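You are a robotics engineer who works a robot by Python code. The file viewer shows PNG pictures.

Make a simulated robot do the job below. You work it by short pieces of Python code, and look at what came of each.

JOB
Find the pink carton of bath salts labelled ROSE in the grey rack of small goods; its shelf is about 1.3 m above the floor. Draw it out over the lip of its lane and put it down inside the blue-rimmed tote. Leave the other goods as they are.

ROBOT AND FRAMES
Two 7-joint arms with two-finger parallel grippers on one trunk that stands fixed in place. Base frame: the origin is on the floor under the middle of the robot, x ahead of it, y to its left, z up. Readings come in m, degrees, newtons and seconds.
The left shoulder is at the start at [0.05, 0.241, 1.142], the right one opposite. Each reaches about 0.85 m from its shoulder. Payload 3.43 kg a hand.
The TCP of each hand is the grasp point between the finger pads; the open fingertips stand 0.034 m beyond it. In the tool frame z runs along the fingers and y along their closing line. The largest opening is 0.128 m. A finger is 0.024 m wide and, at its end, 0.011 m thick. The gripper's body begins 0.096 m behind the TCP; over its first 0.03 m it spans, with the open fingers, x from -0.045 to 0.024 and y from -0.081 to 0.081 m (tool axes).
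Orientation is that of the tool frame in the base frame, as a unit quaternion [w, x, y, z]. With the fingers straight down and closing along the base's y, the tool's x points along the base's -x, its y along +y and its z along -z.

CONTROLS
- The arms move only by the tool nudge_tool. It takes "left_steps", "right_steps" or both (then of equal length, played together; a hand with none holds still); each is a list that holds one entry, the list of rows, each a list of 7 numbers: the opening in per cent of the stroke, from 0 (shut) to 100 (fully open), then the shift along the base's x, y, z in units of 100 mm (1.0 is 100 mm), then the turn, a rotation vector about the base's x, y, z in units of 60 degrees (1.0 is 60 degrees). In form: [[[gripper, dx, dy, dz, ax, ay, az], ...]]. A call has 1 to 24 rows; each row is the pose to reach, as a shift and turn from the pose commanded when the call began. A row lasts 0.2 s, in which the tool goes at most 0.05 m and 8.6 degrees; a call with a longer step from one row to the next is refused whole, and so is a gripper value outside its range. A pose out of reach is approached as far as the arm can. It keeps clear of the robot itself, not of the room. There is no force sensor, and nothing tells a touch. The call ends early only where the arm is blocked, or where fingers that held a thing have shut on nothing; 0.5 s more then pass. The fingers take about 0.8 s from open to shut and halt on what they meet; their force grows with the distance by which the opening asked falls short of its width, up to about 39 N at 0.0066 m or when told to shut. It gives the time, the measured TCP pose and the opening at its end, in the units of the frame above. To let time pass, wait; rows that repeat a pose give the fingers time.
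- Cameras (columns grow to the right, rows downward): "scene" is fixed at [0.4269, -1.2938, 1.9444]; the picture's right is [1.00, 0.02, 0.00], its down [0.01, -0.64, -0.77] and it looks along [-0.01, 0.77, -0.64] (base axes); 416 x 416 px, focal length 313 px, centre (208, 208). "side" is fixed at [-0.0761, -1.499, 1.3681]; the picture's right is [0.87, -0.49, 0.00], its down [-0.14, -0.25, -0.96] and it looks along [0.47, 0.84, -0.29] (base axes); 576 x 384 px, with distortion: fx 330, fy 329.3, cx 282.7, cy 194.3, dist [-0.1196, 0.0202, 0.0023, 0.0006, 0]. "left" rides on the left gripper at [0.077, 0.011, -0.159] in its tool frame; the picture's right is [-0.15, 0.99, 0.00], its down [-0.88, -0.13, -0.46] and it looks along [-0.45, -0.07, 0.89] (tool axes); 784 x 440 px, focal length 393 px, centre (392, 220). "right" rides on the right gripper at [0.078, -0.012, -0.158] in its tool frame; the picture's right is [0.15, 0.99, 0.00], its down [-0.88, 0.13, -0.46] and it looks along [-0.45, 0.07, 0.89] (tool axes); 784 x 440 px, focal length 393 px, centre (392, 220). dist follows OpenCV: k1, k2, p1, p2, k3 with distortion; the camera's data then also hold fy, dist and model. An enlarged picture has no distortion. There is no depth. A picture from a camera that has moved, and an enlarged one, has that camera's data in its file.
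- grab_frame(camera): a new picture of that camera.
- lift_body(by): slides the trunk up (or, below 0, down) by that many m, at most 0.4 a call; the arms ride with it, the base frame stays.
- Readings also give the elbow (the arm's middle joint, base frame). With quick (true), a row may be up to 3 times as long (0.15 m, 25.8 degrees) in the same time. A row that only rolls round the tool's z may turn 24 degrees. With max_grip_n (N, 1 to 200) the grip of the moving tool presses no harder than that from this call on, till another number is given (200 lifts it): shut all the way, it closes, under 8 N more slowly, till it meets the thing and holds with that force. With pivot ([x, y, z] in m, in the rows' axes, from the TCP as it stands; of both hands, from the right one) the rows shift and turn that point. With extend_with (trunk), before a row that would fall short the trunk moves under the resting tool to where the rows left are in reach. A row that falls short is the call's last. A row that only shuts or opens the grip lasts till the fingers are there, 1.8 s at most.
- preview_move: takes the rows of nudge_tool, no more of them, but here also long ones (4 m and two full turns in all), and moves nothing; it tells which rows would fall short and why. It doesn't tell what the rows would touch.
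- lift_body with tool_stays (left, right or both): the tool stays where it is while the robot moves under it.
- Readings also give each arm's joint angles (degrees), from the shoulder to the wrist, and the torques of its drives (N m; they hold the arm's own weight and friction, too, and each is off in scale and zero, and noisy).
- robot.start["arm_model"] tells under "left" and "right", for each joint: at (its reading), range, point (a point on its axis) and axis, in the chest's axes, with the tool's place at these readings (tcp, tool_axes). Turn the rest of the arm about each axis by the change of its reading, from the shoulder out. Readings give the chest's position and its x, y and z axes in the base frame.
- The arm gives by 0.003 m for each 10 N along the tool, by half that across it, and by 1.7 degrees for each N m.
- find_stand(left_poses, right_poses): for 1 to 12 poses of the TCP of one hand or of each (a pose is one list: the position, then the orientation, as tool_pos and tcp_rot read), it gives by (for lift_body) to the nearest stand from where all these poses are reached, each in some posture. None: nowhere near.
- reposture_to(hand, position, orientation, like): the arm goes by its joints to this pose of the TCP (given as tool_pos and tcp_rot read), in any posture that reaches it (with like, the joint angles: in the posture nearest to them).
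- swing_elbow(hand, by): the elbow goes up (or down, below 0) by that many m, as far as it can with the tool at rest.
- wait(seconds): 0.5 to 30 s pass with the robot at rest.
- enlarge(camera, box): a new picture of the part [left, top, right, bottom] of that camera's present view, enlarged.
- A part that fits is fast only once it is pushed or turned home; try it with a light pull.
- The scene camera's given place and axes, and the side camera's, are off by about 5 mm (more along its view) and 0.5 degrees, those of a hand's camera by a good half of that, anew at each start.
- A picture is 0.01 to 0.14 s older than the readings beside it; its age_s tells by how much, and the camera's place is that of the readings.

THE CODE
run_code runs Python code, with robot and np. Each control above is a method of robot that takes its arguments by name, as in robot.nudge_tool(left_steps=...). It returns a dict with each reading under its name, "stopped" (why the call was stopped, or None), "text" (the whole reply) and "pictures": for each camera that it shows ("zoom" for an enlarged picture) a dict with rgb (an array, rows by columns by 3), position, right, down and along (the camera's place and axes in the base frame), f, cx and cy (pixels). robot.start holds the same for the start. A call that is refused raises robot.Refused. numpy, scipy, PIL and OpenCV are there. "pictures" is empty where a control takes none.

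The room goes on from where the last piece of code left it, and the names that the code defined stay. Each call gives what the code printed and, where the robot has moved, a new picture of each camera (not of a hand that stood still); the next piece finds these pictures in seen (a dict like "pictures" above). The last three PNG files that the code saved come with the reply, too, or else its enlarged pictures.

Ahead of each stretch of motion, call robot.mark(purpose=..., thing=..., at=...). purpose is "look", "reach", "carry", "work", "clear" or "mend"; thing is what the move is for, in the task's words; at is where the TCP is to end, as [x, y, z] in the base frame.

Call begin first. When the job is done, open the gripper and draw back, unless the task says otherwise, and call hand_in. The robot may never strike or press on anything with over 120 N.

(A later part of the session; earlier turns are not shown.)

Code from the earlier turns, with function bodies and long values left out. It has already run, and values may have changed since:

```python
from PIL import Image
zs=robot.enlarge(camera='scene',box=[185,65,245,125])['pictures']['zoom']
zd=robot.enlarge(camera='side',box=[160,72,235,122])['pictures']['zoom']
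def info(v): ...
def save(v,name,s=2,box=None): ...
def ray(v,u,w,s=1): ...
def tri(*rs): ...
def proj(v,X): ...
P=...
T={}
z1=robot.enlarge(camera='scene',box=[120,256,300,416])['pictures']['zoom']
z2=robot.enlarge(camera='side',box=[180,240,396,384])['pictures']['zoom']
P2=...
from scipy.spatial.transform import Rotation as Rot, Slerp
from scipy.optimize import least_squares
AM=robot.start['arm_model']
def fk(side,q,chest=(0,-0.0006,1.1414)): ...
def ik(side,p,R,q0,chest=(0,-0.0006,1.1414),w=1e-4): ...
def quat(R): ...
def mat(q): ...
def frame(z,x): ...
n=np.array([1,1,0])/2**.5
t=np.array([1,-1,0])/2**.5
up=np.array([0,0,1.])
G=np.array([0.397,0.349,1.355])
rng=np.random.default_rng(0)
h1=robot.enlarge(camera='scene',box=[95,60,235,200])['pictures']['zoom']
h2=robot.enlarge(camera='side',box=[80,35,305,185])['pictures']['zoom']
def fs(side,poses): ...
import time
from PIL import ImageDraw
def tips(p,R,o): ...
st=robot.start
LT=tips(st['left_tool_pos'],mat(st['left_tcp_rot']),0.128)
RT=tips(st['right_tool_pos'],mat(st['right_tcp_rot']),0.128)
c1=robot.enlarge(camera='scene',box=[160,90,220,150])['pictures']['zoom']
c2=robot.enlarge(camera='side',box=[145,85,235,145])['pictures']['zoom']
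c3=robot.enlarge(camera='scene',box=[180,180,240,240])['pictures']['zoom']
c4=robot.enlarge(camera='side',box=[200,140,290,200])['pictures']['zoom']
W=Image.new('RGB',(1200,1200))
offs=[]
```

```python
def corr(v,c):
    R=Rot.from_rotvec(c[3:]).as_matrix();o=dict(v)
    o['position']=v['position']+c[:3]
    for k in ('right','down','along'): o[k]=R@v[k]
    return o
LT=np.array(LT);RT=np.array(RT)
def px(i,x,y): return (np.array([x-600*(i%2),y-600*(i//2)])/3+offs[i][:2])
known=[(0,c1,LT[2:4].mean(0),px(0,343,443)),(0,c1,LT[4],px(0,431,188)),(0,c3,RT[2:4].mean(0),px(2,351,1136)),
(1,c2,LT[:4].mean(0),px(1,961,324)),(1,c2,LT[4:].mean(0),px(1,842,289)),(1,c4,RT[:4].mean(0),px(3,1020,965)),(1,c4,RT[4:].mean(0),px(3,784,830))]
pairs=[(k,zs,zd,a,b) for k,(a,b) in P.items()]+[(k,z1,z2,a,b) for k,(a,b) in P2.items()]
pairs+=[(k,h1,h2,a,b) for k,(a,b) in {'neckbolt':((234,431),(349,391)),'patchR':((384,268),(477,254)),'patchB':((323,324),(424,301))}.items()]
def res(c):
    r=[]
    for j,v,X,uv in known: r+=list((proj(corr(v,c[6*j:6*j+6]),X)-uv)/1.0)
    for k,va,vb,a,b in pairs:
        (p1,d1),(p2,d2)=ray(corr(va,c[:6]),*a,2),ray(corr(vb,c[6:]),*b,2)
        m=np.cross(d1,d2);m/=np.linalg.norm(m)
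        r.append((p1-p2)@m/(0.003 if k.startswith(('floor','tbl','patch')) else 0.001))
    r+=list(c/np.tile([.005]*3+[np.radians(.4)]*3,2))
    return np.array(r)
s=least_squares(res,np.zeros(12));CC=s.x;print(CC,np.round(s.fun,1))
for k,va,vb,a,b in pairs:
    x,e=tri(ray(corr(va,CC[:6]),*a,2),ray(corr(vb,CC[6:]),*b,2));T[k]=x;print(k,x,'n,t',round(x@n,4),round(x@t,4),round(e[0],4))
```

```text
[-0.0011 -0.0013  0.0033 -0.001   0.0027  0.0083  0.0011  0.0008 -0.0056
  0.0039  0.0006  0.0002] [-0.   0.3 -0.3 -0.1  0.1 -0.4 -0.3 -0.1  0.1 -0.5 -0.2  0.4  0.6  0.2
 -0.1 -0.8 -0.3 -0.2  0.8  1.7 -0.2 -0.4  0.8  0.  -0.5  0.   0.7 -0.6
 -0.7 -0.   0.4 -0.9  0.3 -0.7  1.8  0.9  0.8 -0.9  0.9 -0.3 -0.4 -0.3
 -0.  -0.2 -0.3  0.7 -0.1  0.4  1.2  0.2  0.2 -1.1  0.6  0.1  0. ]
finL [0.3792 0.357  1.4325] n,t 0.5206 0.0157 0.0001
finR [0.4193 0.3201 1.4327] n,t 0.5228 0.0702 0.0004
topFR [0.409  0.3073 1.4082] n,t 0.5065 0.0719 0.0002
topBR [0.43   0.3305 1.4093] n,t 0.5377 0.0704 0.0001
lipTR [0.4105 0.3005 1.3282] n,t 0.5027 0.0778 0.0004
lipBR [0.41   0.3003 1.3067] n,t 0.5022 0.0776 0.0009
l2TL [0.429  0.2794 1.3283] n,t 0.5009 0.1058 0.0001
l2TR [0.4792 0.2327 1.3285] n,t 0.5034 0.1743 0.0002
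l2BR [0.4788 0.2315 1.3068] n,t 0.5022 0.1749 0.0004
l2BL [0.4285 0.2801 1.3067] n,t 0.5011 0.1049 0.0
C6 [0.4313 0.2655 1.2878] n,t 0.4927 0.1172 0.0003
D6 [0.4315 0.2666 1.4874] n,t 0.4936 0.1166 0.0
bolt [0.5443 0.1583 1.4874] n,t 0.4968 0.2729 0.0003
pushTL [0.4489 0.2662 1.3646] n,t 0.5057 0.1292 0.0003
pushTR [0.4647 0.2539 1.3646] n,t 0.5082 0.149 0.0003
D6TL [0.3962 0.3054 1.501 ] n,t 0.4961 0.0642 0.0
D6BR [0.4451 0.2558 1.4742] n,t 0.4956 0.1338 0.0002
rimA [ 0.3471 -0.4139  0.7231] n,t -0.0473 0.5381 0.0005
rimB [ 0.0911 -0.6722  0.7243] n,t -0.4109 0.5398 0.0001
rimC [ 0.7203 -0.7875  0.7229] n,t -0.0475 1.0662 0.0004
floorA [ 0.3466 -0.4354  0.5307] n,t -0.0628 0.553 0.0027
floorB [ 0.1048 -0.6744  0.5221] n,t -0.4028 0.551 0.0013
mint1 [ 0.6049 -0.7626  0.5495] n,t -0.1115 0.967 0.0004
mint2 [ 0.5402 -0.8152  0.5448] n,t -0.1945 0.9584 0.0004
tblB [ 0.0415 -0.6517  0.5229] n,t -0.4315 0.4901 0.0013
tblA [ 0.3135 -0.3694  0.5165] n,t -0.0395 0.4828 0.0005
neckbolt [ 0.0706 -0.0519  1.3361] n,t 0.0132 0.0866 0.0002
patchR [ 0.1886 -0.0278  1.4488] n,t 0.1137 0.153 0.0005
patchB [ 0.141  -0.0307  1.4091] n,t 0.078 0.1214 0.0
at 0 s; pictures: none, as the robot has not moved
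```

```python
def W3(nn,tt,z): return n*nn+t*tt+up*z
def tool(yaw,pit,roll=0):
    y,p=np.radians([yaw,pit]);h=np.array([np.cos(y),np.sin(y),0])
    z=h*np.cos(p)+up*np.sin(p);x=h*np.sin(p)-up*np.cos(p)
    return frame(z,x)@Rot.from_rotvec([0,0,np.radians(roll)]).as_matrix()
cmd={s:(np.array(st[s+'_tool_pos']),mat(st[s+'_tcp_rot'])) for s in ('left','right')}
def rows(side,path):
    p0,R0=cmd[side]
    return [[[float(np.clip(o/0.128*100,0,100))]+[float(v) for v in (p-p0)*10]+[float(v) for v in Rot.from_matrix(R@R0.T).as_rotvec()/np.radians(60)] for p,R,o in path]]
def lin(a,b,N,ease=True):
    sl=Slerp([0,1],Rot.from_matrix([a[1],b[1]]));out=[]
    for i in range(1,N+1):
        s=i/N
        if ease: s=0.5*s+0.5*(3*s*s-2*s**3)
        out.append((a[0]+(b[0]-a[0])*s,sl(min(s,1)).as_matrix(),a[2]+(b[2]-a[2])*s))
    return out
for pit in (-20,-30):
    R=tool(45,pit)
    a=(*cmd['left'],0.128);b=(W3(0.44,0.0435,1.358),R,0.085);c=(W3(0.515,0.0435,1.355),R,0.085)
    path=lin(a,b,14)+lin(b,c,4)
    r=robot.preview_move(left_steps=rows('left',path));print(pit,r['text']);print(r.keys())
    q=np.array(st['left_joint angles'])
    for p,RR,o in path:
        q,e=ik('left',p,RR,q);pts=fk('left',q)[2];print(np.round(q),round(e,4),pts[3],round(pts[3]@n,3),pts[5])
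```

```text
-20 every row is in reach
dict_keys(['stopped', 'text', 'every row is in reach', 'pictures'])
[ -10.  147.   58.   96.  -30.  105. -127.] 0.0 [0.1063 0.3968 1.404 ] 0.356 [0.2864 0.1775 1.5034]
[  -8.  147.   57.   97.  -32.  105. -125.] 0.0 [0.0966 0.3968 1.4059] 0.349 [0.2741 0.1762 1.5073]
[  -5.  147.   57.   98.  -35.  104. -123.] 0.0 [0.0859 0.3967 1.4076] 0.341 [0.2599 0.1739 1.5104]
[  -3.  147.   57.  100.  -39.  103. -120.] 0.0 [0.075  0.3965 1.409 ] 0.333 [0.2447 0.1707 1.5119]
[  -1.  147.   57.  101.  -43.  103. -117.] 0.0 [0.0647 0.3963 1.4098] 0.326 [0.2296 0.1663 1.5113]
[   1.  147.   57.  103.  -47.  102. -114.] 0.0 [0.0556 0.3961 1.4103] 0.319 [0.2155 0.161  1.5083]
[   3.  147.   57.  105.  -52.  102. -110.] 0.0 [0.0485 0.3959 1.4105] 0.314 [0.2031 0.1551 1.5028]
[   4.  147.   58.  108.  -57.  102. -106.] 0.0 [0.0436 0.3956 1.4105] 0.311 [0.1933 0.1489 1.495 ]
[   4.  147.   59.  110.  -62.  103. -101.] 0.0 [0.0414 0.3954 1.4106] 0.309 [0.1863 0.1428 1.4856]
[  4. 147.  60. 112. -67. 104. -97.] 0.0 [0.0417 0.3952 1.4108] 0.309 [0.1821 0.1372 1.4752]
[  3. 147.  60. 114. -72. 105. -93.] 0.0 [0.0442 0.395  1.411 ] 0.311 [0.1806 0.1324 1.4645]
[  2. 147.  61. 116. -77. 107. -89.] 0.0 [0.0484 0.3948 1.4111] 0.313 [0.1811 0.1285 1.4544]
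[  1. 147.  62. 117. -81. 109. -86.] 0.0 [0.0532 0.3947 1.4112] 0.317 [0.1829 0.1255 1.4456]
[  0. 147.  62. 118. -84. 110. -84.] 0.0 [0.0578 0.3946 1.4111] 0.32 [0.1851 0.1235 1.4387]
[ -0. 146.  61. 118. -86. 109. -85.] 0.0 [0.0617 0.4016 1.4068] 0.328 [0.1959 0.1343 1.4381]
[ -2. 143.  59. 118. -90. 107. -87.] 0.0 [0.0672 0.4113 1.4004] 0.338 [0.2116 0.1501 1.4372]
[ -3. 142.  56. 117. -93. 106. -89.] 0.0 [0.0726 0.4201 1.3939] 0.348 [0.2273 0.1658 1.4363]
[ -3. 140.  55. 116. -95. 105. -90.] 0.0 [0.0762 0.4257 1.3895] 0.355 [0.2381 0.1766 1.4357]
-30 every row is in reach
dict_keys(['stopped', 'text', 'every row is in reach', 'pictures'])
[ -10.  147.   58.   96.  -30.  105. -127.] 0.0 [0.1074 0.3968 1.4037] 0.357 [0.2881 0.1782 1.5035]
[  -8.  147.   57.   97.  -32.  105. -125.] 0.0 [0.0987 0.3967 1.4056] 0.35 [0.2778 0.1778 1.5078]
[  -6.  147.   57.   97.  -34.  105. -123.] 0.0 [0.0892 0.3965 1.4073] 0.343 [0.2661 0.1768 1.5117]
[  -4.  147.   56.   98.  -37.  104. -121.] 0.0 [0.0798 0.3963 1.4086] 0.337 [0.2535 0.175  1.5147]
[  -2.  147.   56.   99.  -41.  104. -118.] 0.0 [0.071  0.3961 1.4095] 0.33 [0.2408 0.1721 1.5163]
[  -0.  147.   57.  100.  -45.  104. -115.] 0.0 [0.0633 0.3959 1.4101] 0.325 [0.2289 0.1684 1.5162]
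[   1.  147.   57.  102.  -49.  104. -111.] 0.0 [0.0571 0.3957 1.4105] 0.32 [0.2183 0.164  1.5142]
[   2.  147.   57.  103.  -53.  104. -108.] 0.0 [0.0528 0.3955 1.4107] 0.317 [0.2095 0.1591 1.5105]
[   2.  147.   58.  105.  -58.  105. -104.] 0.0 [0.0504 0.3953 1.4108] 0.315 [0.2029 0.1541 1.5054]
[   2.  147.   59.  106.  -62.  106. -100.] 0.0 [0.0499 0.3952 1.4109] 0.315 [0.1986 0.1492 1.4993]
[  2. 147.  60. 108. -67. 107. -97.] 0.0 [0.051 0.395 1.411] 0.315 [0.1963 0.1448 1.4927]
[  1. 147.  60. 109. -70. 108. -93.] 0.0 [0.0533 0.3949 1.411 ] 0.317 [0.1957 0.141  1.4863]
[  1. 147.  61. 110. -74. 109. -91.] 0.0 [0.0561 0.3948 1.411 ] 0.319 [0.1963 0.138  1.4806]
[  0. 147.  61. 111. -76. 110. -89.] 0.0 [0.0589 0.3947 1.411 ] 0.321 [0.1974 0.1358 1.476 ]
[ -0. 146.  60. 110. -78. 109. -90.] 0.0 [0.0619 0.4004 1.4075] 0.327 [0.2082 0.1466 1.4754]
[ -1. 144.  57. 110. -81. 107. -92.] 0.0 [0.0656 0.4078 1.4028] 0.335 [0.2239 0.1623 1.4745]
[ -2. 143.  55. 109. -84. 105. -94.] 0.0 [0.0711 0.4152 1.3975] 0.344 [0.2396 0.1781 1.4736]
[ -3. 142.  54. 108. -86. 104. -96.] 0.0 [0.075  0.4199 1.3939] 0.35 [0.2504 0.1889 1.473 ]
at 0 s; pictures: scene, side
```

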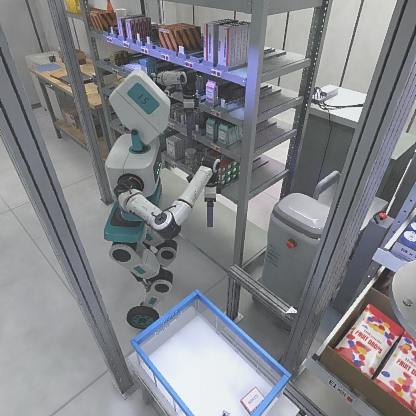

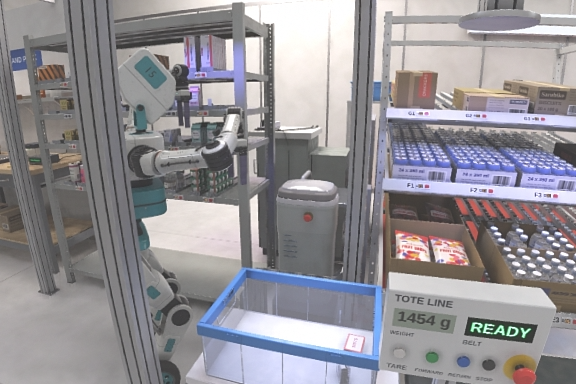

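```python
RG=tool(45,-20); PG=W3(0.512,0.0435,1.354)
# carton frame: origin bottom centre, axes (n, -t, up)
RC=np.c_[n,-t,up]; PC=W3(0.522,0.0435,1.308)
def rel(pa,Ra,pb,Rb): return Ra.T@(pb-pa),Ra.T@Rb
def comp(pa,Ra,pr,Rr): return pa+Ra@pr,Ra@Rr
qL0=np.array(st['left_joint angles']);qR0=np.array(st['right_joint angles'])
qLr,_=ik('left',W3(0.43,0.0435,1.382),RG,np.array([0,147,62,118,-84,110,-84.]))
from scipy.optimize import minimize
def boxd(p,lo,hi): return np.linalg.norm(np.maximum(0,np.maximum(np.array(lo)-p,p-np.array(hi))))
def spheres(side,q):
    p,R,pts=fk(side,q);o=[]
    for s in (0.5,1): o.append((pts[1]+(pts[3]-pts[1])*s,.055))
    for s in (0.33,.66,1): o.append((pts[3]+(pts[5]-pts[3])*s,.045))
    for v,r in (((0,0,-.17),.045),((-.01,.05,-.11),.04),((-.01,-.05,-.11),.04),((.078,0,-.165),.035),((0,0,0),.05)): o.append((p+R@np.array(v),r))
    return o
def clear(side,q):
    c=[]
    for i,(p,r) in enumerate(spheres(side,q)):
        c.append(boxd(np.array([p@n,p@t,p[2]]),(0.49,-1.5,0),(1.2,0.34,2))-r)
        c.append(boxd(p,(-0.03,-0.04,1.25),(0.24,0.04,1.6))-r+0.02)
        c.append(boxd(p,(-0.07,-0.17,0.6),(0.17,0.17,1.23))-r+(0.05 if i==0 else 0))
    return np.array(c)
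rg=np.array(AM['left']['range']);sols=[]
for sgn in (-1,1):
    gr=rel(PG,RG,PC+up*0.102,frame(-up,sgn*n))
    def f(x):
        qL,qR=x[:7],x[7:]
        pL,RL,_=fk('left',qL);pR,RR,_=fk('right',qR);p,R=comp(pL,RL,*gr)
        wj=np.array([1.5,1.5,1,1,.7,.7,.5])
        return np.r_[300*(p-pR),60*Rot.from_matrix(R@RR.T).as_rotvec(),wj*np.radians(qL-qLr),wj*np.radians(qR-qR0),60*np.minimum(0,clear('left',qL)-0.06),60*np.minimum(0,clear('right',qR)-0.06)]
    lo=np.tile(rg[:,0]+8,2);hi=np.tile(rg[:,1]-8,2);hi[1]=146
    for k in range(4):
        x0=np.clip(np.r_[qLr,qR0]+rng.normal(0,25,14)*(k>0),lo+.1,hi-.1)
        s=least_squares(f,x0,bounds=(lo,hi),max_nfev=150)
        pL,RL,ptl=fk('left',s.x[:7]);pR,RR,ptr=fk('right',s.x[7:]);sols.append((sgn,s.x))
        print(sgn,round(s.cost,2),np.round(s.x),'\n  L',pL,RL[:,2],'R',pR,RR[:,2],RR[:,0],'elb',ptl[3],ptr[3],clear('left',s.x[:7]).min().round(3))
```

```text
-1 0.89 [ -12.  145.   63.  136.  -98.   69. -145.  106.   29.  -63.  100.  -69.
   61.  -73.] 
  L [0.4172 0.1207 1.2374] [ 0.919  -0.0139 -0.3939] R [0.417  0.0701 1.2635] [ 0.1671  0.845  -0.5081] [-0.9172  0.3222  0.2342] elb [0.1118 0.4031 1.3989] [ 0.3163 -0.3778  1.2256] 0.059
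-1 0.89 [ -12.  145.   63.  136.  -98.   69. -145.  106.   29.  -63.  100.  -69.
   61.  -73.] 
  L [0.4172 0.1207 1.2374] [ 0.9191 -0.0139 -0.3939] R [0.417  0.0701 1.2635] [ 0.1671  0.845  -0.5081] [-0.9172  0.3222  0.2342] elb [0.1118 0.4031 1.3989] [ 0.3163 -0.3778  1.2256] 0.059
-1 0.89 [ -12.  145.   63.  136.  -98.   69. -145.  106.   29.  -63.  100.  -69.
   61.  -73.] 
  L [0.4172 0.1207 1.2375] [ 0.9191 -0.0139 -0.3937] R [0.417  0.0701 1.2636] [ 0.1672  0.845  -0.508 ] [-0.9173  0.3222  0.234 ] elb [0.1118 0.4031 1.3989] [ 0.3163 -0.3778  1.2256] 0.059
-1 0.89 [ -12.  145.   63.  136.  -98.   69. -145.  106.   29.  -63.  100.  -69.
   61.  -73.] 
  L [0.4172 0.1207 1.2375] [ 0.9191 -0.0139 -0.3937] R [0.417  0.0701 1.2636] [ 0.1672  0.845  -0.508 ] [-0.9173  0.3222  0.234 ] elb [0.1118 0.4031 1.3989] [ 0.3163 -0.3778  1.2256] 0.059
1 19.52 [   3.  146.   79.   66.  -70.   97.   64.  158.   -4.  -85.   96. -156.
   73. -108.] 
  L [0.3007 0.2397 1.5945] [ 0.9381 -0.0842 -0.3358] R [0.2733 0.2108 1.5541] [0.6286 0.471  0.6189] [ 0.7695 -0.261  -0.5829] elb [0.0413 0.3976 1.4093] [ 0.1628 -0.198   1.4275] 0.058
1 19.52 [   3.  146.   79.   66.  -70.   97.   64.  158.   -4.  -85.   96. -156.
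   73. -108.] 
  L [0.3007 0.2397 1.5945] [ 0.9381 -0.0842 -0.3358] R [0.2733 0.2108 1.5541] [0.6286 0.471  0.6189] [ 0.7695 -0.261  -0.5829] elb [0.0413 0.3976 1.4093] [ 0.1628 -0.198   1.4275] 0.058
1 4.57 [ -16.  146.   50.   98.   48.   51. -111.   84.   -3.  -68.   68.   54.
  103. -157.] 
  L [ 0.3288 -0.0353  1.4389] [-0.0916 -0.9952 -0.0358] R [ 0.3595 -0.0267  1.3918] [-0.5318 -0.3223  0.7832] [ 0.0958 -0.9417 -0.3225] elb [0.134  0.4013 1.3937] [ 0.358  -0.2084  1.1183] 0.053
1 2.76 [ -16.  146.   67.  103.  -67.   63.  126.  110.   38.  -66.  128. -129.
   54. -164.] 
  L [0.4556 0.0831 1.3319] [ 0.7615 -0.2631 -0.5924] R [0.4232 0.0366 1.3272] [ 0.6807  0.732  -0.0272] [ 0.5626 -0.5462 -0.6207] elb [0.133  0.3986 1.3957] [ 0.2871 -0.4192  1.2353] 0.059
at 0 s; pictures: none, as the robot has not moved
```

```python
def onplane(r,nv,c):
    p,d=r;return p+d*(c-p@nv)/(d@nv)
def ntz(x): return np.array([x@n,x@t,x[2]])
print('left pusher edge',ntz(onplane(ray(corr(zs,CC[:6]),178,350,2),n,0.508)))
last=st
def go(left=None,right=None,**kw):
    global last
    a={}
    if left: a['left_steps']=rows('left',left)
    if right: a['right_steps']=rows('right',right)
    r=robot.nudge_tool(**a,**kw);last=r
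    if left: cmd['left']=left[-1][:2]
    if right: cmd['right']=right[-1][:2]
    print('stopped:',r['stopped']);print(r['text'])
    return r
PP=W3(0.435,0.0435,1.357)
path=lin((*cmd['left'],0.128),(PP,RG,0.086),13)
print(robot.preview_move(left_steps=rows('left',path))['text'])
robot.mark(purpose='reach',thing='pink carton of bath salts labelled ROSE',at=[float(v) for v in PG])
r=go(left=path)
print(ntz(np.array(r['left_elbow'])),ntz(np.array(r['left_tool_pos'])))
```

```text
left pusher edge [ 0.508  -0.0512  1.3655]
every row is in reach
stopped: None
clock: 3.3
left_tool_pos: [0.3391, 0.2771, 1.3574]
left_tcp_rot: [0.532, -0.313, 0.756, 0.218]
left_opening: 0.0851
left_joint angles: [-1.6, 146.5, 65.1, 118.8, -84.1, 112.2, -83.0]
left_joint torques: [4.15, 1.57, 1.91, -5.22, -1.05, 0.03, 0.06]
left_elbow: [0.0645, 0.3969, 1.4105]
right_tool_pos: [0.4057, -0.2413, 1.0632]
right_tcp_rot: [0.001, 0.001, 1.0, 0.001]
right_opening: 0.128
right_joint angles: [99.9, 51.8, -72.3, 108.5, -75.2, 111.7, -119.4]
right_joint torques: [11.82, -2.07, 5.3, -1.3, 0.13, -0.1, 0.03]
right_elbow: [0.2532, -0.4712, 1.1827]
left joints allow a turn about the tool's z of: [90.0, -250.0]
trunk travel left (down, up): [-0.313, 0.088]
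chest position: [0.0001, -0.0007, 1.1415]
chest axes: [[1.0, 0.0, -0.0001], [0.0, 1.0, 0.0001], [0.0001, -0.0001, 1.0]]
[ 0.3263 -0.235   1.4105] [0.4357 0.0438 1.3574]
at 3 s; pictures: scene, left, side
```

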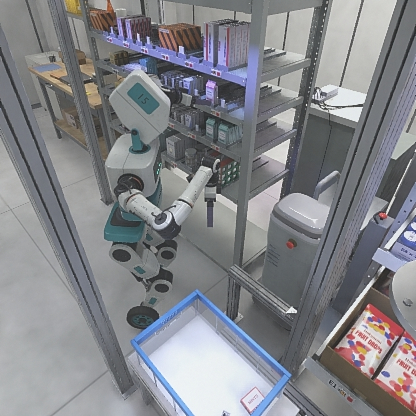

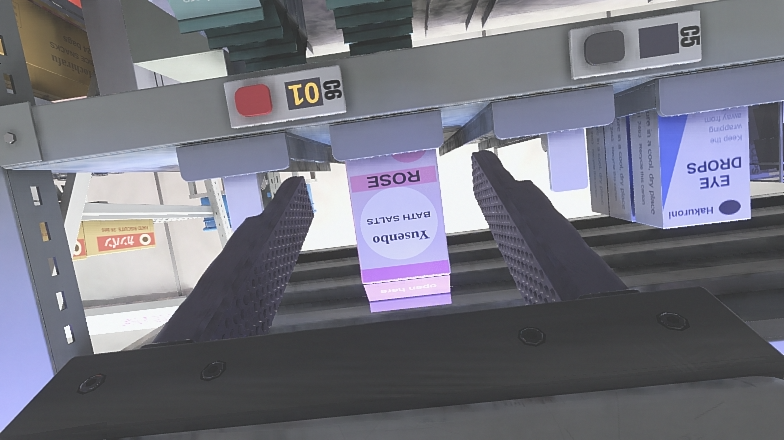

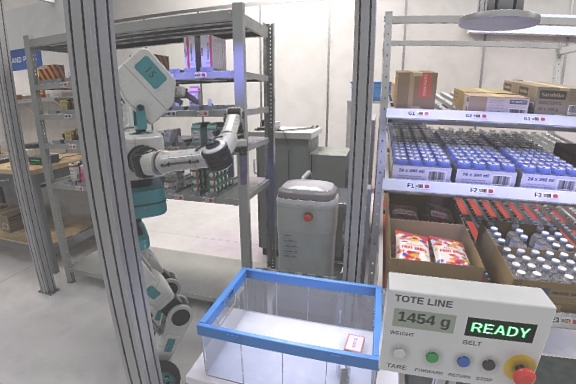

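```python
L1=seen['left']
e1=robot.enlarge(camera='left',box=[200,75,600,320])['pictures']['zoom'];info(e1)
def overlay(v,pts,name,s=1.5):
    im=Image.fromarray(v['rgb']);im=im.resize((int(im.width*s),int(im.height*s)),Image.BICUBIC);d=ImageDraw.Draw(im)
    for X in pts:
        x,y=proj(v,X)*s;d.ellipse([x-2.5,y-2.5,x+2.5,y+2.5],fill='lime')
    im.save(name)
pts=[T[k] for k in P]+tips(last['left_tool_pos'],mat(last['left_tcp_rot']),last['left_opening'])
overlay(e1,pts,'a.png')
for k in P: print(k,np.round(proj(e1,T[k])*1.5))
print([np.round(proj(e1,x)*1.5).tolist() for x in pts[-8:]])
zs2=robot.enlarge(camera='scene',box=[175,65,235,125])['pictures']['zoom']
zd2=robot.enlarge(camera='side',box=[160,72,235,122])['pictures']['zoom']
overlay(corr(zs2,CC[:6]),pts,'b.png',2);overlay(corr(zd2,CC[6:]),pts,'c.png',2)
```

```text
{'position': array([0.2051, 0.1611, 1.3376]), 'right': array([-0.6631,  0.7365,  0.1337]), 'down': array([-0.0023, -0.1807,  0.9835]), 'along': array([0.7485, 0.6519, 0.1215]), 'f': 706.1, 'cx': 377.6, 'cy': 260.4, 'age_s': 0.029} (440, 784, 3)
finL [730. 616.]
finR [519. 638.]
topFR [492. 566.]
topBR [512. 536.]
lipTR [415. 239.]
lipBR [401. 144.]
l2TL [294. 256.]
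l2TR [ 16. 296.]
l2BR [ -7. 204.]
l2BL [283. 160.]
C6 [201.  77.]
D6 [350. 918.]
bolt [-244.  967.]
pushTL [230. 420.]
pushTR [155. 428.]
D6TL [572. 944.]
D6BR [274. 870.]
[[365.0, 385.0], [337.0, 276.0], [313.0, 392.0], [282.0, 284.0], [782.0, 329.0], [776.0, 214.0], [838.0, 322.0], [834.0, 206.0]]
at 3 s; pictures: a.png, b.png, c.png
```

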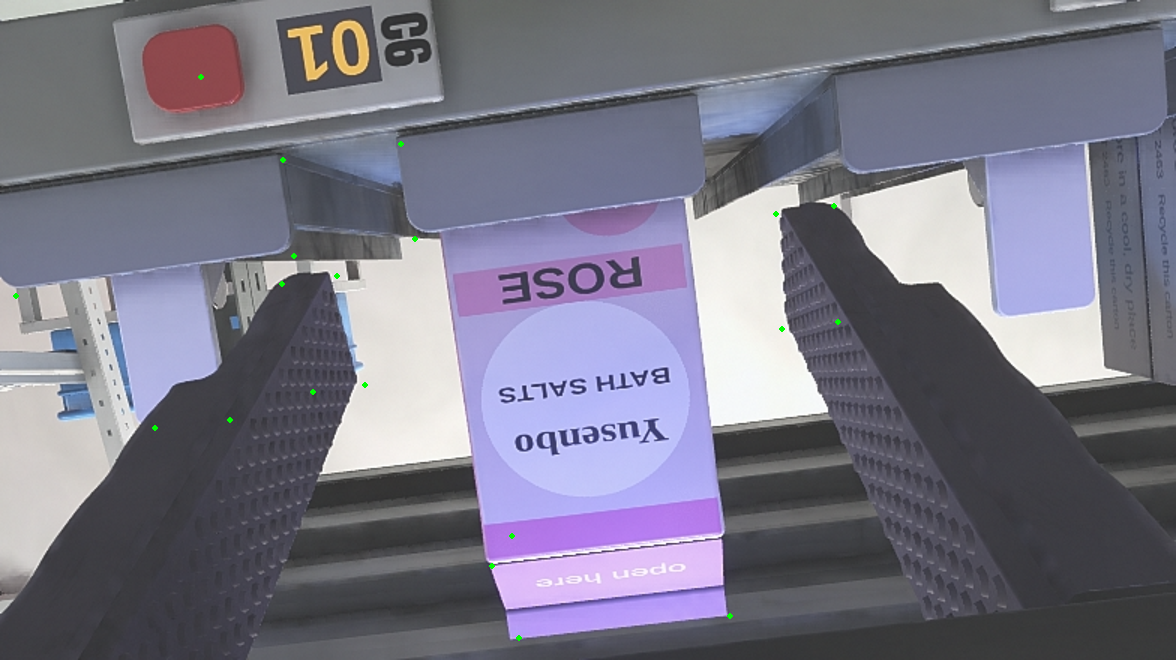

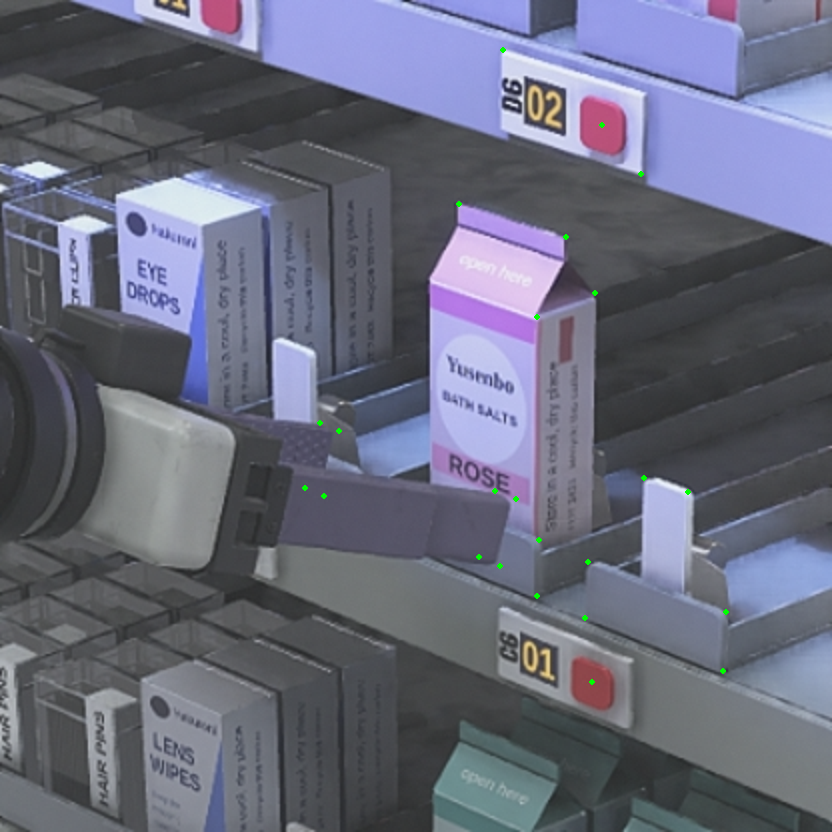

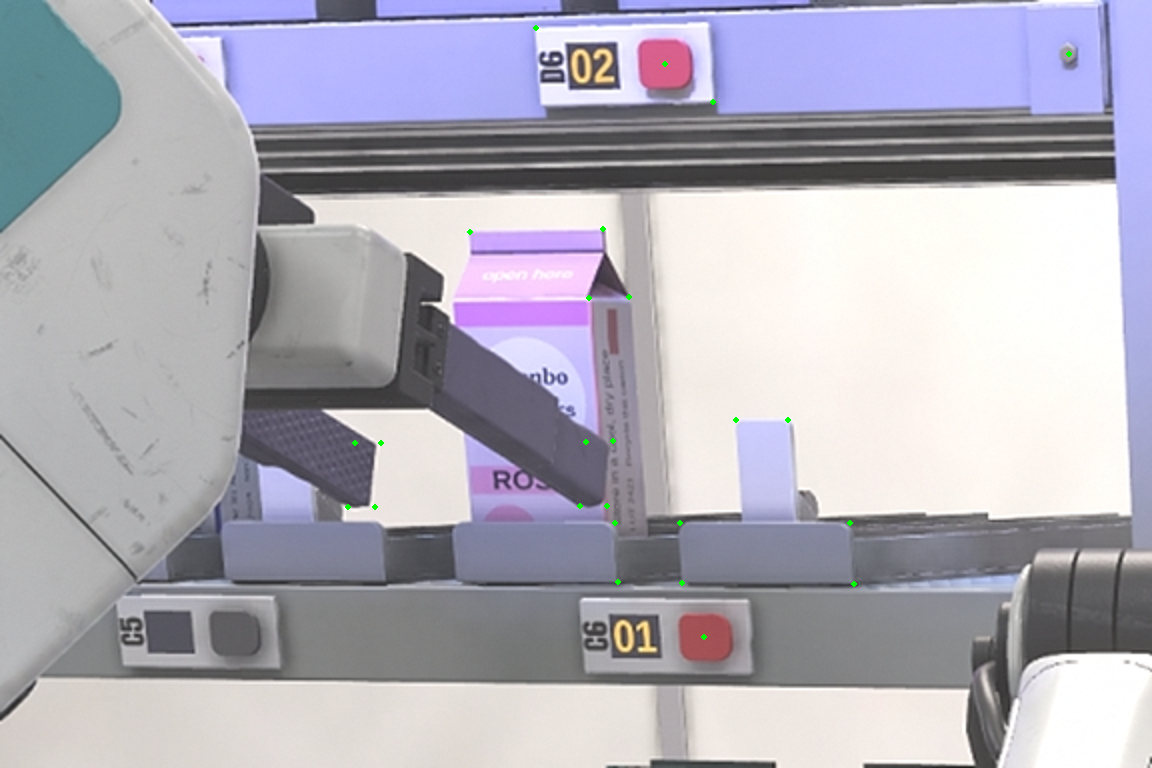

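```python
for nm,uv in {'topR':(486,561),'topL':(724,535),'lowR':(441,232),'lowL':(685,199),'lipTop':(560,216),'lipBot':(550,118),'shelf':(550,111)}.items():
    print(nm,ntz(onplane(ray(e1,uv[0]+2,uv[1]+4,1.5),n,0.506 if nm[:3] in('top','low') else 0.502)))
sd=corr(zd2,CC[6:]);sc=corr(zs2,CC[:6])
print('beam bottom',ntz(onplane(ray(sd,500,121,2),n,0.499)),ntz(onplane(ray(sc,500,154,2),n,0.499)))
print('topFL',ntz(tri(ray(sd,454,301,2),ray(sc,430,282,2))[0]))
print('divider top',ntz(onplane(ray(sc,545,550,2),t,0.076)))
```

```text
topR [0.506  0.0727 1.4076]
topL [0.506  0.0152 1.4081]
lowR [0.506  0.0718 1.3283]
lowL [0.506  0.0149 1.3285]
lipTop [0.502  0.0436 1.3286]
lipBot [0.502  0.0429 1.3068]
shelf [0.502  0.0427 1.3052]
beam bottom [0.499  0.0449 1.4698] [0.499  0.06   1.4644]
topFL [0.5059 0.0156 1.4076]
divider top [0.5078 0.076  1.3226]
at 3 s; pictures: none, as the robot has not moved
```

```python
PG=W3(0.513,0.0435,1.353)
path=lin((*cmd['left'],0.086),(PG,RG,0.086),5)+[(PG,RG,0.0)]
robot.mark(purpose='reach',thing='pink carton of bath salts labelled ROSE',at=[float(v) for v in PG])
r=go(left=path,max_grip_n=25)
print(ntz(np.array(r['left_elbow'])),ntz(np.array(r['left_tool_pos'])))
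zs3=robot.enlarge(camera='scene',box=[175,65,235,125])['pictures']['zoom']
zd3=robot.enlarge(camera='side',box=[160,72,235,122])['pictures']['zoom']
pts=[T[k] for k in P]
overlay(corr(zs3,CC[:6]),pts,'b.png',2);overlay(corr(zd3,CC[6:]),pts,'c.png',2)
```

```text
stopped: None
clock: 6.4
left_tool_pos: [0.3935, 0.3326, 1.3535]
left_tcp_rot: [0.531, -0.313, 0.757, 0.218]
left_opening: 0.0576
left_joint angles: [-5.5, 139.4, 57.9, 117.0, -96.2, 106.7, -90.0]
left_joint torques: [5.56, 3.88, 3.02, -5.05, -0.96, 0.01, 0.0]
left_elbow: [0.0867, 0.4292, 1.3871]
right_tool_pos: [0.4057, -0.2414, 1.0633]
right_tcp_rot: [0.001, 0.001, 1.0, 0.001]
right_opening: 0.128
right_joint angles: [99.9, 51.7, -72.3, 108.5, -75.2, 111.8, -119.4]
right_joint torques: [12.18, -2.48, 5.23, -0.88, 0.06, -0.09, -0.02]
right_elbow: [0.2532, -0.4712, 1.1827]
left joints allow a turn about the tool's z of: [80.0, -260.0]
trunk travel left (down, up): [-0.313, 0.088]
chest position: [0.0, -0.0007, 1.1409]
chest axes: [[1.0, 0.0, 0.0], [0.0, 1.0, 0.0001], [0.0, -0.0001, 1.0]]
[ 0.3648 -0.2422  1.3871] [0.5134 0.0431 1.3535]
at 6 s; pictures: scene, left, side, b.png, c.png
```

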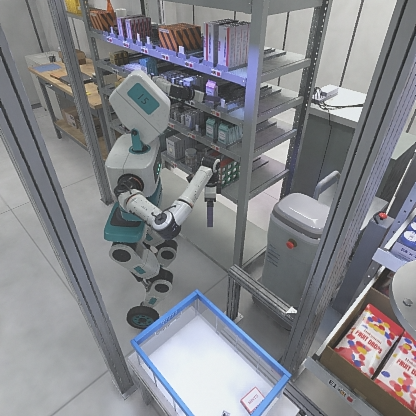

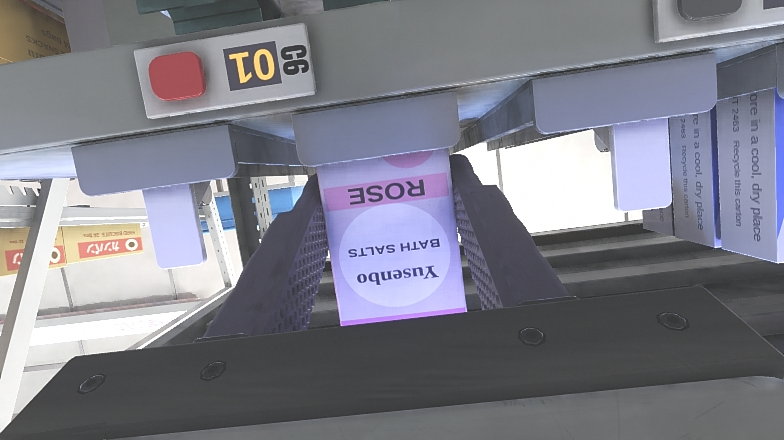

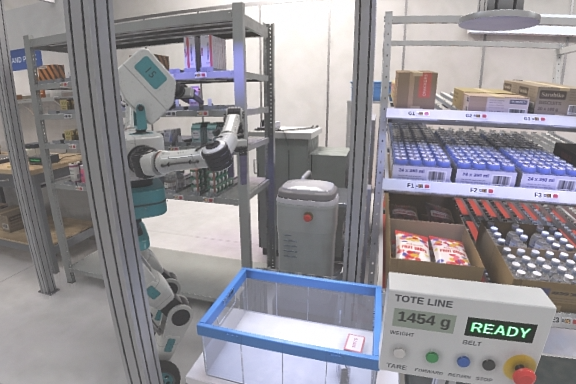

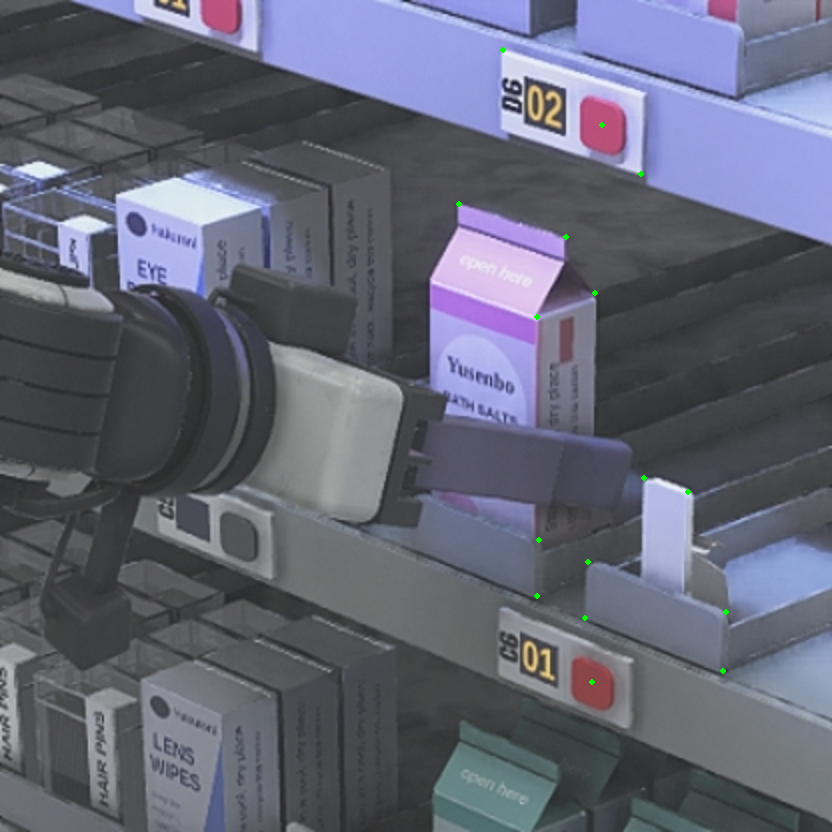

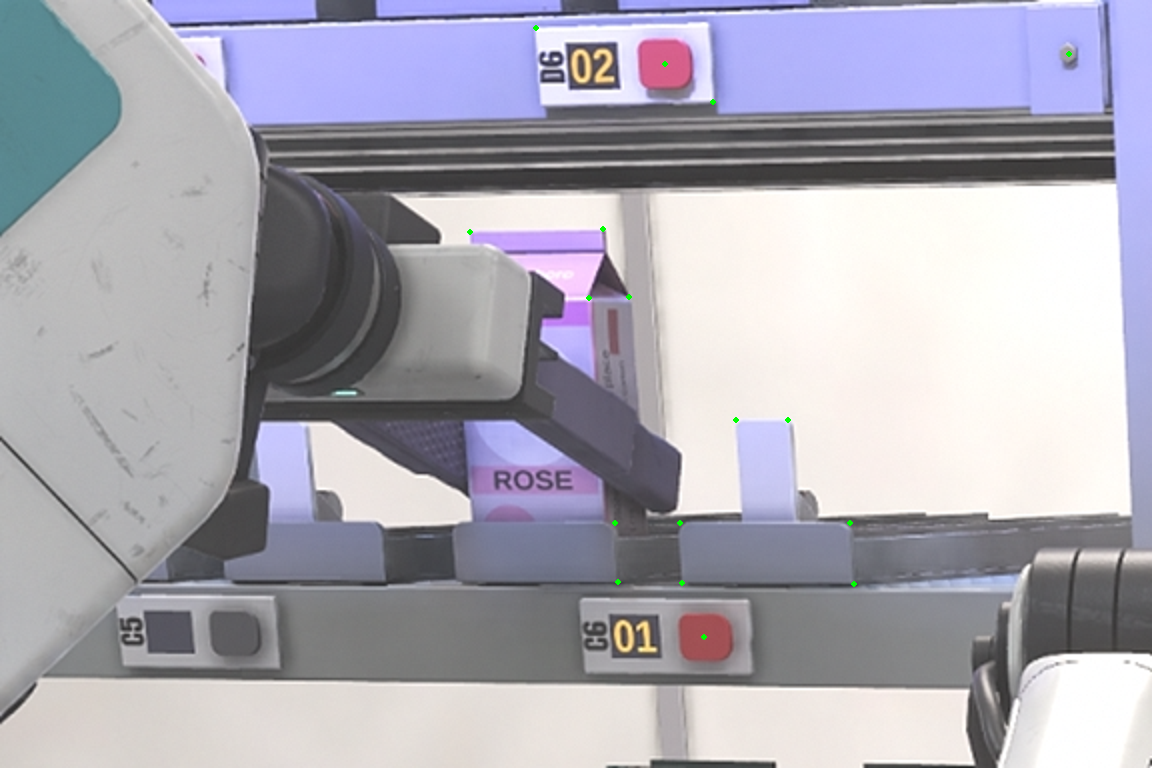

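```python
grasp_meas=(np.array(last['left_tool_pos']),mat(last['left_tcp_rot']))
L2=seen['left']
PU=PG+up*0.029+n*0.0005
robot.mark(purpose='carry',thing='pink carton of bath salts labelled ROSE, out over the lip of its lane',at=[float(v) for v in PU-0.075*n])
r=go(left=lin((PG,RG,0),(PU,RG,0),4))
print(ntz(np.array(r['left_tool_pos'])))
e2=robot.enlarge(camera='left',box=[200,20,600,245])['pictures']['zoom']
zd3=robot.enlarge(camera='side',box=[160,72,235,122])['pictures']['zoom']
save(e2,'a.png',1.5);save(zd3,'b.png')
```

```text
stopped: None
clock: 7.6
left_tool_pos: [0.3939, 0.3319, 1.3804]
left_tcp_rot: [0.529, -0.314, 0.758, 0.218]
left_opening: 0.0576
left_joint angles: [-4.4, 141.2, 58.2, 111.2, -95.4, 106.5, -94.9]
left_joint torques: [5.66, 3.48, 2.99, -5.9, -2.01, -0.24, -0.02]
left_elbow: [0.0803, 0.4205, 1.3958]
right_tool_pos: [0.4055, -0.2414, 1.0633]
right_tcp_rot: [0.001, 0.001, 1.0, 0.001]
right_opening: 0.128
right_joint angles: [99.9, 51.7, -72.3, 108.5, -75.2, 111.8, -119.4]
right_joint torques: [12.03, -2.02, 5.14, -1.34, 0.03, -0.17, 0.01]
right_elbow: [0.2532, -0.4712, 1.1827]
left joints allow a turn about the tool's z of: [70.0, -260.0]
trunk travel left (down, up): [-0.313, 0.088]
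chest position: [-0.0001, -0.0008, 1.1409]
chest axes: [[1.0, 0.0, 0.0002], [0.0, 1.0, 0.0002], [-0.0002, -0.0002, 1.0]]
[0.5132 0.0438 1.3804]
at 8 s; pictures: scene, left, side, a.png, b.png
```

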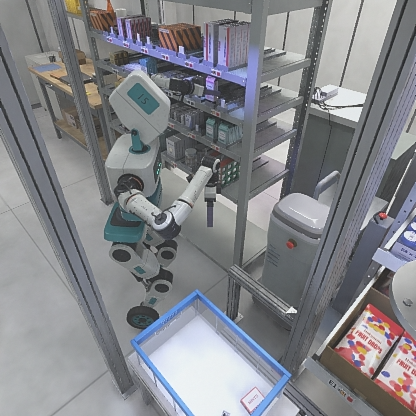

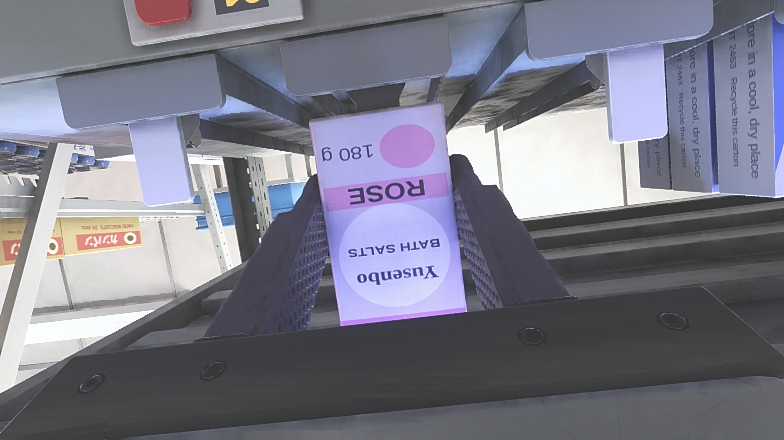

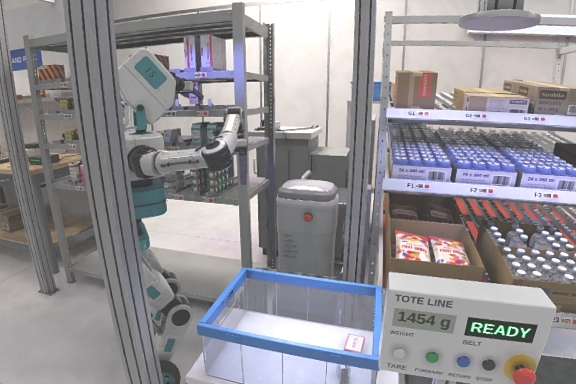

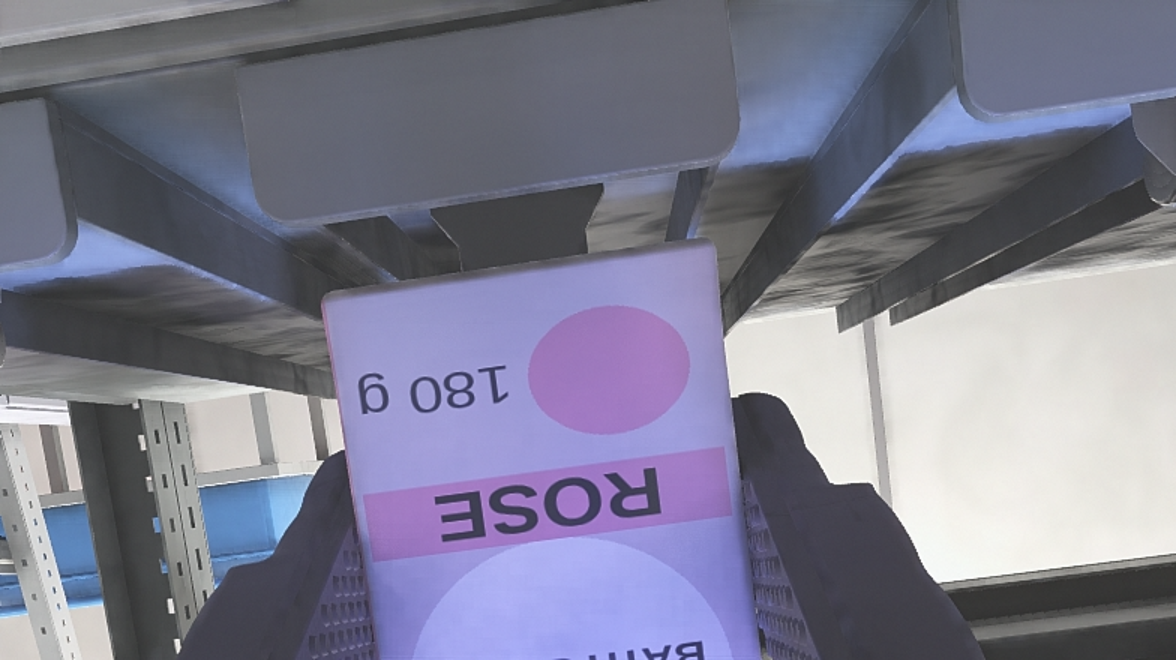

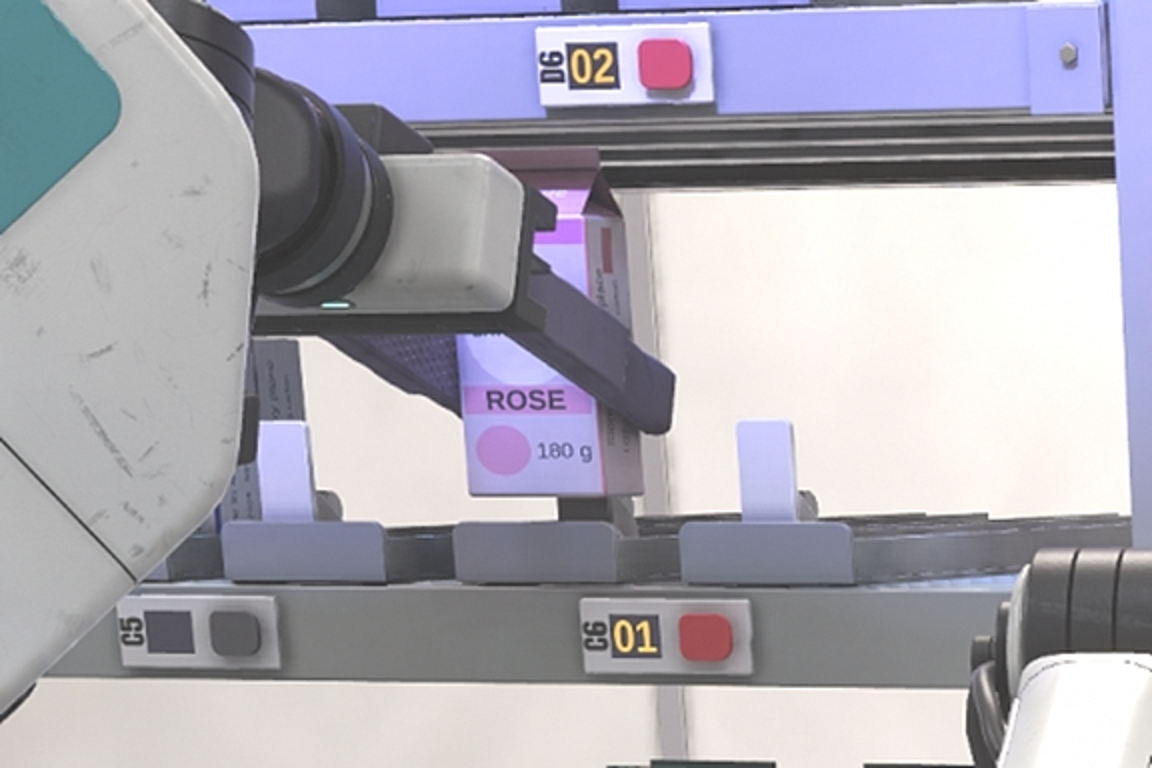

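```python
print('bottom',ntz(onplane(ray(e2,522,271,1.5),n,0.506)),ntz(onplane(ray(corr(zd3,CC[6:]),540,495,2),n,0.506)))
gr=rel(*grasp_meas,W3(0.522,0.0434,1.409),frame(-up,-n))
HL=(np.array([0.41,0.105,1.24]),tool(-3,-24,52))
HR=comp(*HL,*gr);HRpre=(HR[0]-0.08*HR[1][:,2],HR[1])
def ss(s): s=np.clip(s,0,1);return 3*s*s-2*s**3
N=22;pl=[];pr=[]
mid=PU-0.075*n
sl=Slerp([0,1],Rot.from_matrix([RG,HL[1]]));sr=Slerp([0,1],Rot.from_matrix([cmd['right'][1],HRpre[1]]))
for i in range(1,N+1):
    a=ss(i/9);b=ss((i-6.5)/(N-6.5))
    pl.append((PU+(mid-PU)*a+(HL[0]-mid)*b,sl(b).as_matrix(),0))
    c=ss(i/N)
    pr.append((cmd['right'][0]+(HRpre[0]-cmd['right'][0])*c,sr(c).as_matrix(),0.128+(0.09-0.128)*c))
def check(pl,pr):
    qL=np.array(last['left_joint angles']);qR=np.array(last['right_joint angles'])
    for a,b in zip(pl,pr):
        qL,e1_=ik('left',a[0],a[1],qL);qR,e2_=ik('right',b[0],b[1],qR)
        sL,sR=spheres('left',qL),spheres('right',qR)
        dm=min(np.linalg.norm(p-q)-r1-r2 for p,r1 in sL[:-1] for q,r2 in sR[:-1])
        print(ntz(a[0]),np.round(qL),np.round(qR),round(e1_+e2_,4),clear('left',qL).min().round(3),clear('right',qR).min().round(3),round(dm,3),fk('right',qR)[2][3])
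check(pl+[(*HL,0)],pr+[(*HR,0)])
print(robot.preview_move(left_steps=rows('left',pl+[(*HL,0)]),right_steps=rows('right',pr+[(*HR,0.09)]))['text'])
```

```text
bottom [0.506  0.0435 1.3382] [0.506  0.0453 1.3381]
[0.5109 0.0435 1.382 ] [ -4. 141.  58. 111. -95. 107. -95.] [ 100.   52.  -72.  108.  -75.  112. -119.] 0.0 -0.05 0.138 0.387 [ 0.2533 -0.4729  1.1834]
[0.504  0.0435 1.382 ] [ -4. 142.  59. 112. -94. 107. -94.] [ 100.   51.  -72.  108.  -74.  112. -118.] 0.0 -0.05 0.137 0.38 [ 0.2547 -0.4714  1.1848]
[0.4941 0.0435 1.382 ] [ -4. 142.  61. 112. -94. 109. -93.] [ 101.   51.  -71.  107.  -73.  111. -117.] 0.0 -0.05 0.136 0.37 [ 0.2568 -0.469   1.1874]
[0.4822 0.0435 1.382 ] [ -5. 143.  63. 113. -93. 111. -92.] [ 101.   50.  -70.  106.  -71.  111. -116.] 0.0 -0.042 0.135 0.358 [ 0.2595 -0.4658  1.1908]
[0.4698 0.0435 1.382 ] [ -6. 143.  66. 113. -92. 113. -91.] [ 102.   49.  -69.  105.  -70.  110. -114.] 0.0 -0.03 0.135 0.345 [ 0.2626 -0.4619  1.1949]
[0.4579 0.0435 1.382 ] [ -6. 144.  68. 113. -90. 115. -90.] [ 103.   47.  -68.  103.  -68.  110. -112.] 0.0 -0.018 0.135 0.331 [ 0.2662 -0.4571  1.1994]
[0.4477 0.044  1.3816] [ -5. 145.  68. 114. -88. 115. -89.] [ 104.   46.  -67.  102.  -66.  109. -109.] 0.0 -0.008 0.138 0.317 [ 0.27   -0.4518  1.2046]
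[0.4391 0.048  1.3783] [ -5. 146.  69. 115. -87. 115. -89.] [ 105.   45.  -66.  100.  -64.  108. -107.] 0.0 0.001 0.141 0.296 [ 0.2737 -0.446   1.2103]
[0.4333 0.0555 1.3721] [ -5. 146.  70. 117. -87. 114. -90.] [ 106.   43.  -65.   98.  -62.  106. -104.] 0.0 0.007 0.146 0.271 [ 0.2774 -0.4398  1.2162]
[0.4288 0.0659 1.3635] [ -6. 146.  71. 119. -88. 112. -92.] [ 107.   41.  -64.   97.  -61.  105. -102.] 0.0 0.011 0.151 0.245 [ 0.2809 -0.4332  1.2224]
[0.4233 0.0786 1.353 ] [ -6. 145.  72. 122. -88. 109. -94.] [108.  40. -63.  95. -60. 103. -99.] 0.0 0.017 0.142 0.219 [ 0.2842 -0.4264  1.2286]
[0.4171 0.0931 1.3411] [ -7. 145.  73. 125. -89. 106. -97.] [109.  38. -62.  93. -59. 101. -97.] 0.0 0.023 0.133 0.196 [ 0.2871 -0.4194  1.2348]
[0.4102 0.1089 1.328 ] [  -9.  145.   74.  127.  -90.  102. -101.] [110.  37. -61.  92. -58.  99. -94.] 0.0 0.03 0.124 0.177 [ 0.2898 -0.4124  1.2408]
[0.4031 0.1254 1.3144] [ -10.  144.   75.  130.  -91.   99. -105.] [111.  35. -60.  90. -58.  97. -92.] 0.0 0.034 0.116 0.164 [ 0.2921 -0.4055  1.2466]
[0.396  0.142  1.3007] [ -12.  144.   75.  132.  -92.   95. -110.] [112.  34. -60.  89. -58.  95. -89.] 0.0 0.027 0.107 0.157 [ 0.2941 -0.3989  1.2521]
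[0.389  0.1582 1.2874] [ -14.  144.   76.  133.  -94.   91. -114.] [113.  32. -59.  88. -58.  93. -87.] 0.0 0.024 0.099 0.155 [ 0.2957 -0.3926  1.2572]
[0.3824 0.1735 1.2748] [ -16.  143.   76.  134.  -95.   87. -119.] [114.  31. -59.  87. -58.  91. -85.] 0.0 0.025 0.092 0.156 [ 0.2969 -0.3869  1.2618]
[0.3765 0.1872 1.2635] [ -18.  143.   76.  135.  -96.   84. -124.] [114.  30. -58.  86. -58.  89. -84.] 0.0 0.029 0.086 0.16 [ 0.2979 -0.3818  1.2658]
[0.3714 0.1988 1.2539] [ -19.  143.   76.  135.  -97.   81. -128.] [115.  29. -58.  85. -58.  87. -82.] 0.0 0.034 0.081 0.158 [ 0.2986 -0.3774  1.269 ]
[0.3676 0.2078 1.2465] [ -20.  143.   75.  135.  -98.   78. -132.] [115.  28. -58.  85. -58.  86. -81.] 0.0 0.04 0.077 0.154 [ 0.2991 -0.3742  1.2715]
[0.365  0.2136 1.2417] [ -21.  143.   75.  135.  -98.   77. -134.] [115.  28. -58.  85. -59.  86. -81.] 0.0 0.041 0.075 0.152 [ 0.2999 -0.3717  1.2725]
[0.3642 0.2157 1.24  ] [ -21.  143.   75.  135.  -98.   76. -135.] [116.  28. -57.  85. -59.  85. -80.] 0.0 0.04 0.074 0.151 [ 0.3002 -0.3708  1.2728]
[0.3642 0.2157 1.24  ] [ -21.  143.   75.  135.  -98.   76. -135.] [111.  23. -62.  90. -65.  76. -77.] 0.0 0.04 0.065 0.088 [ 0.3192 -0.347   1.2552]
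every row is in reach
at 8 s; pictures: scene, side
```

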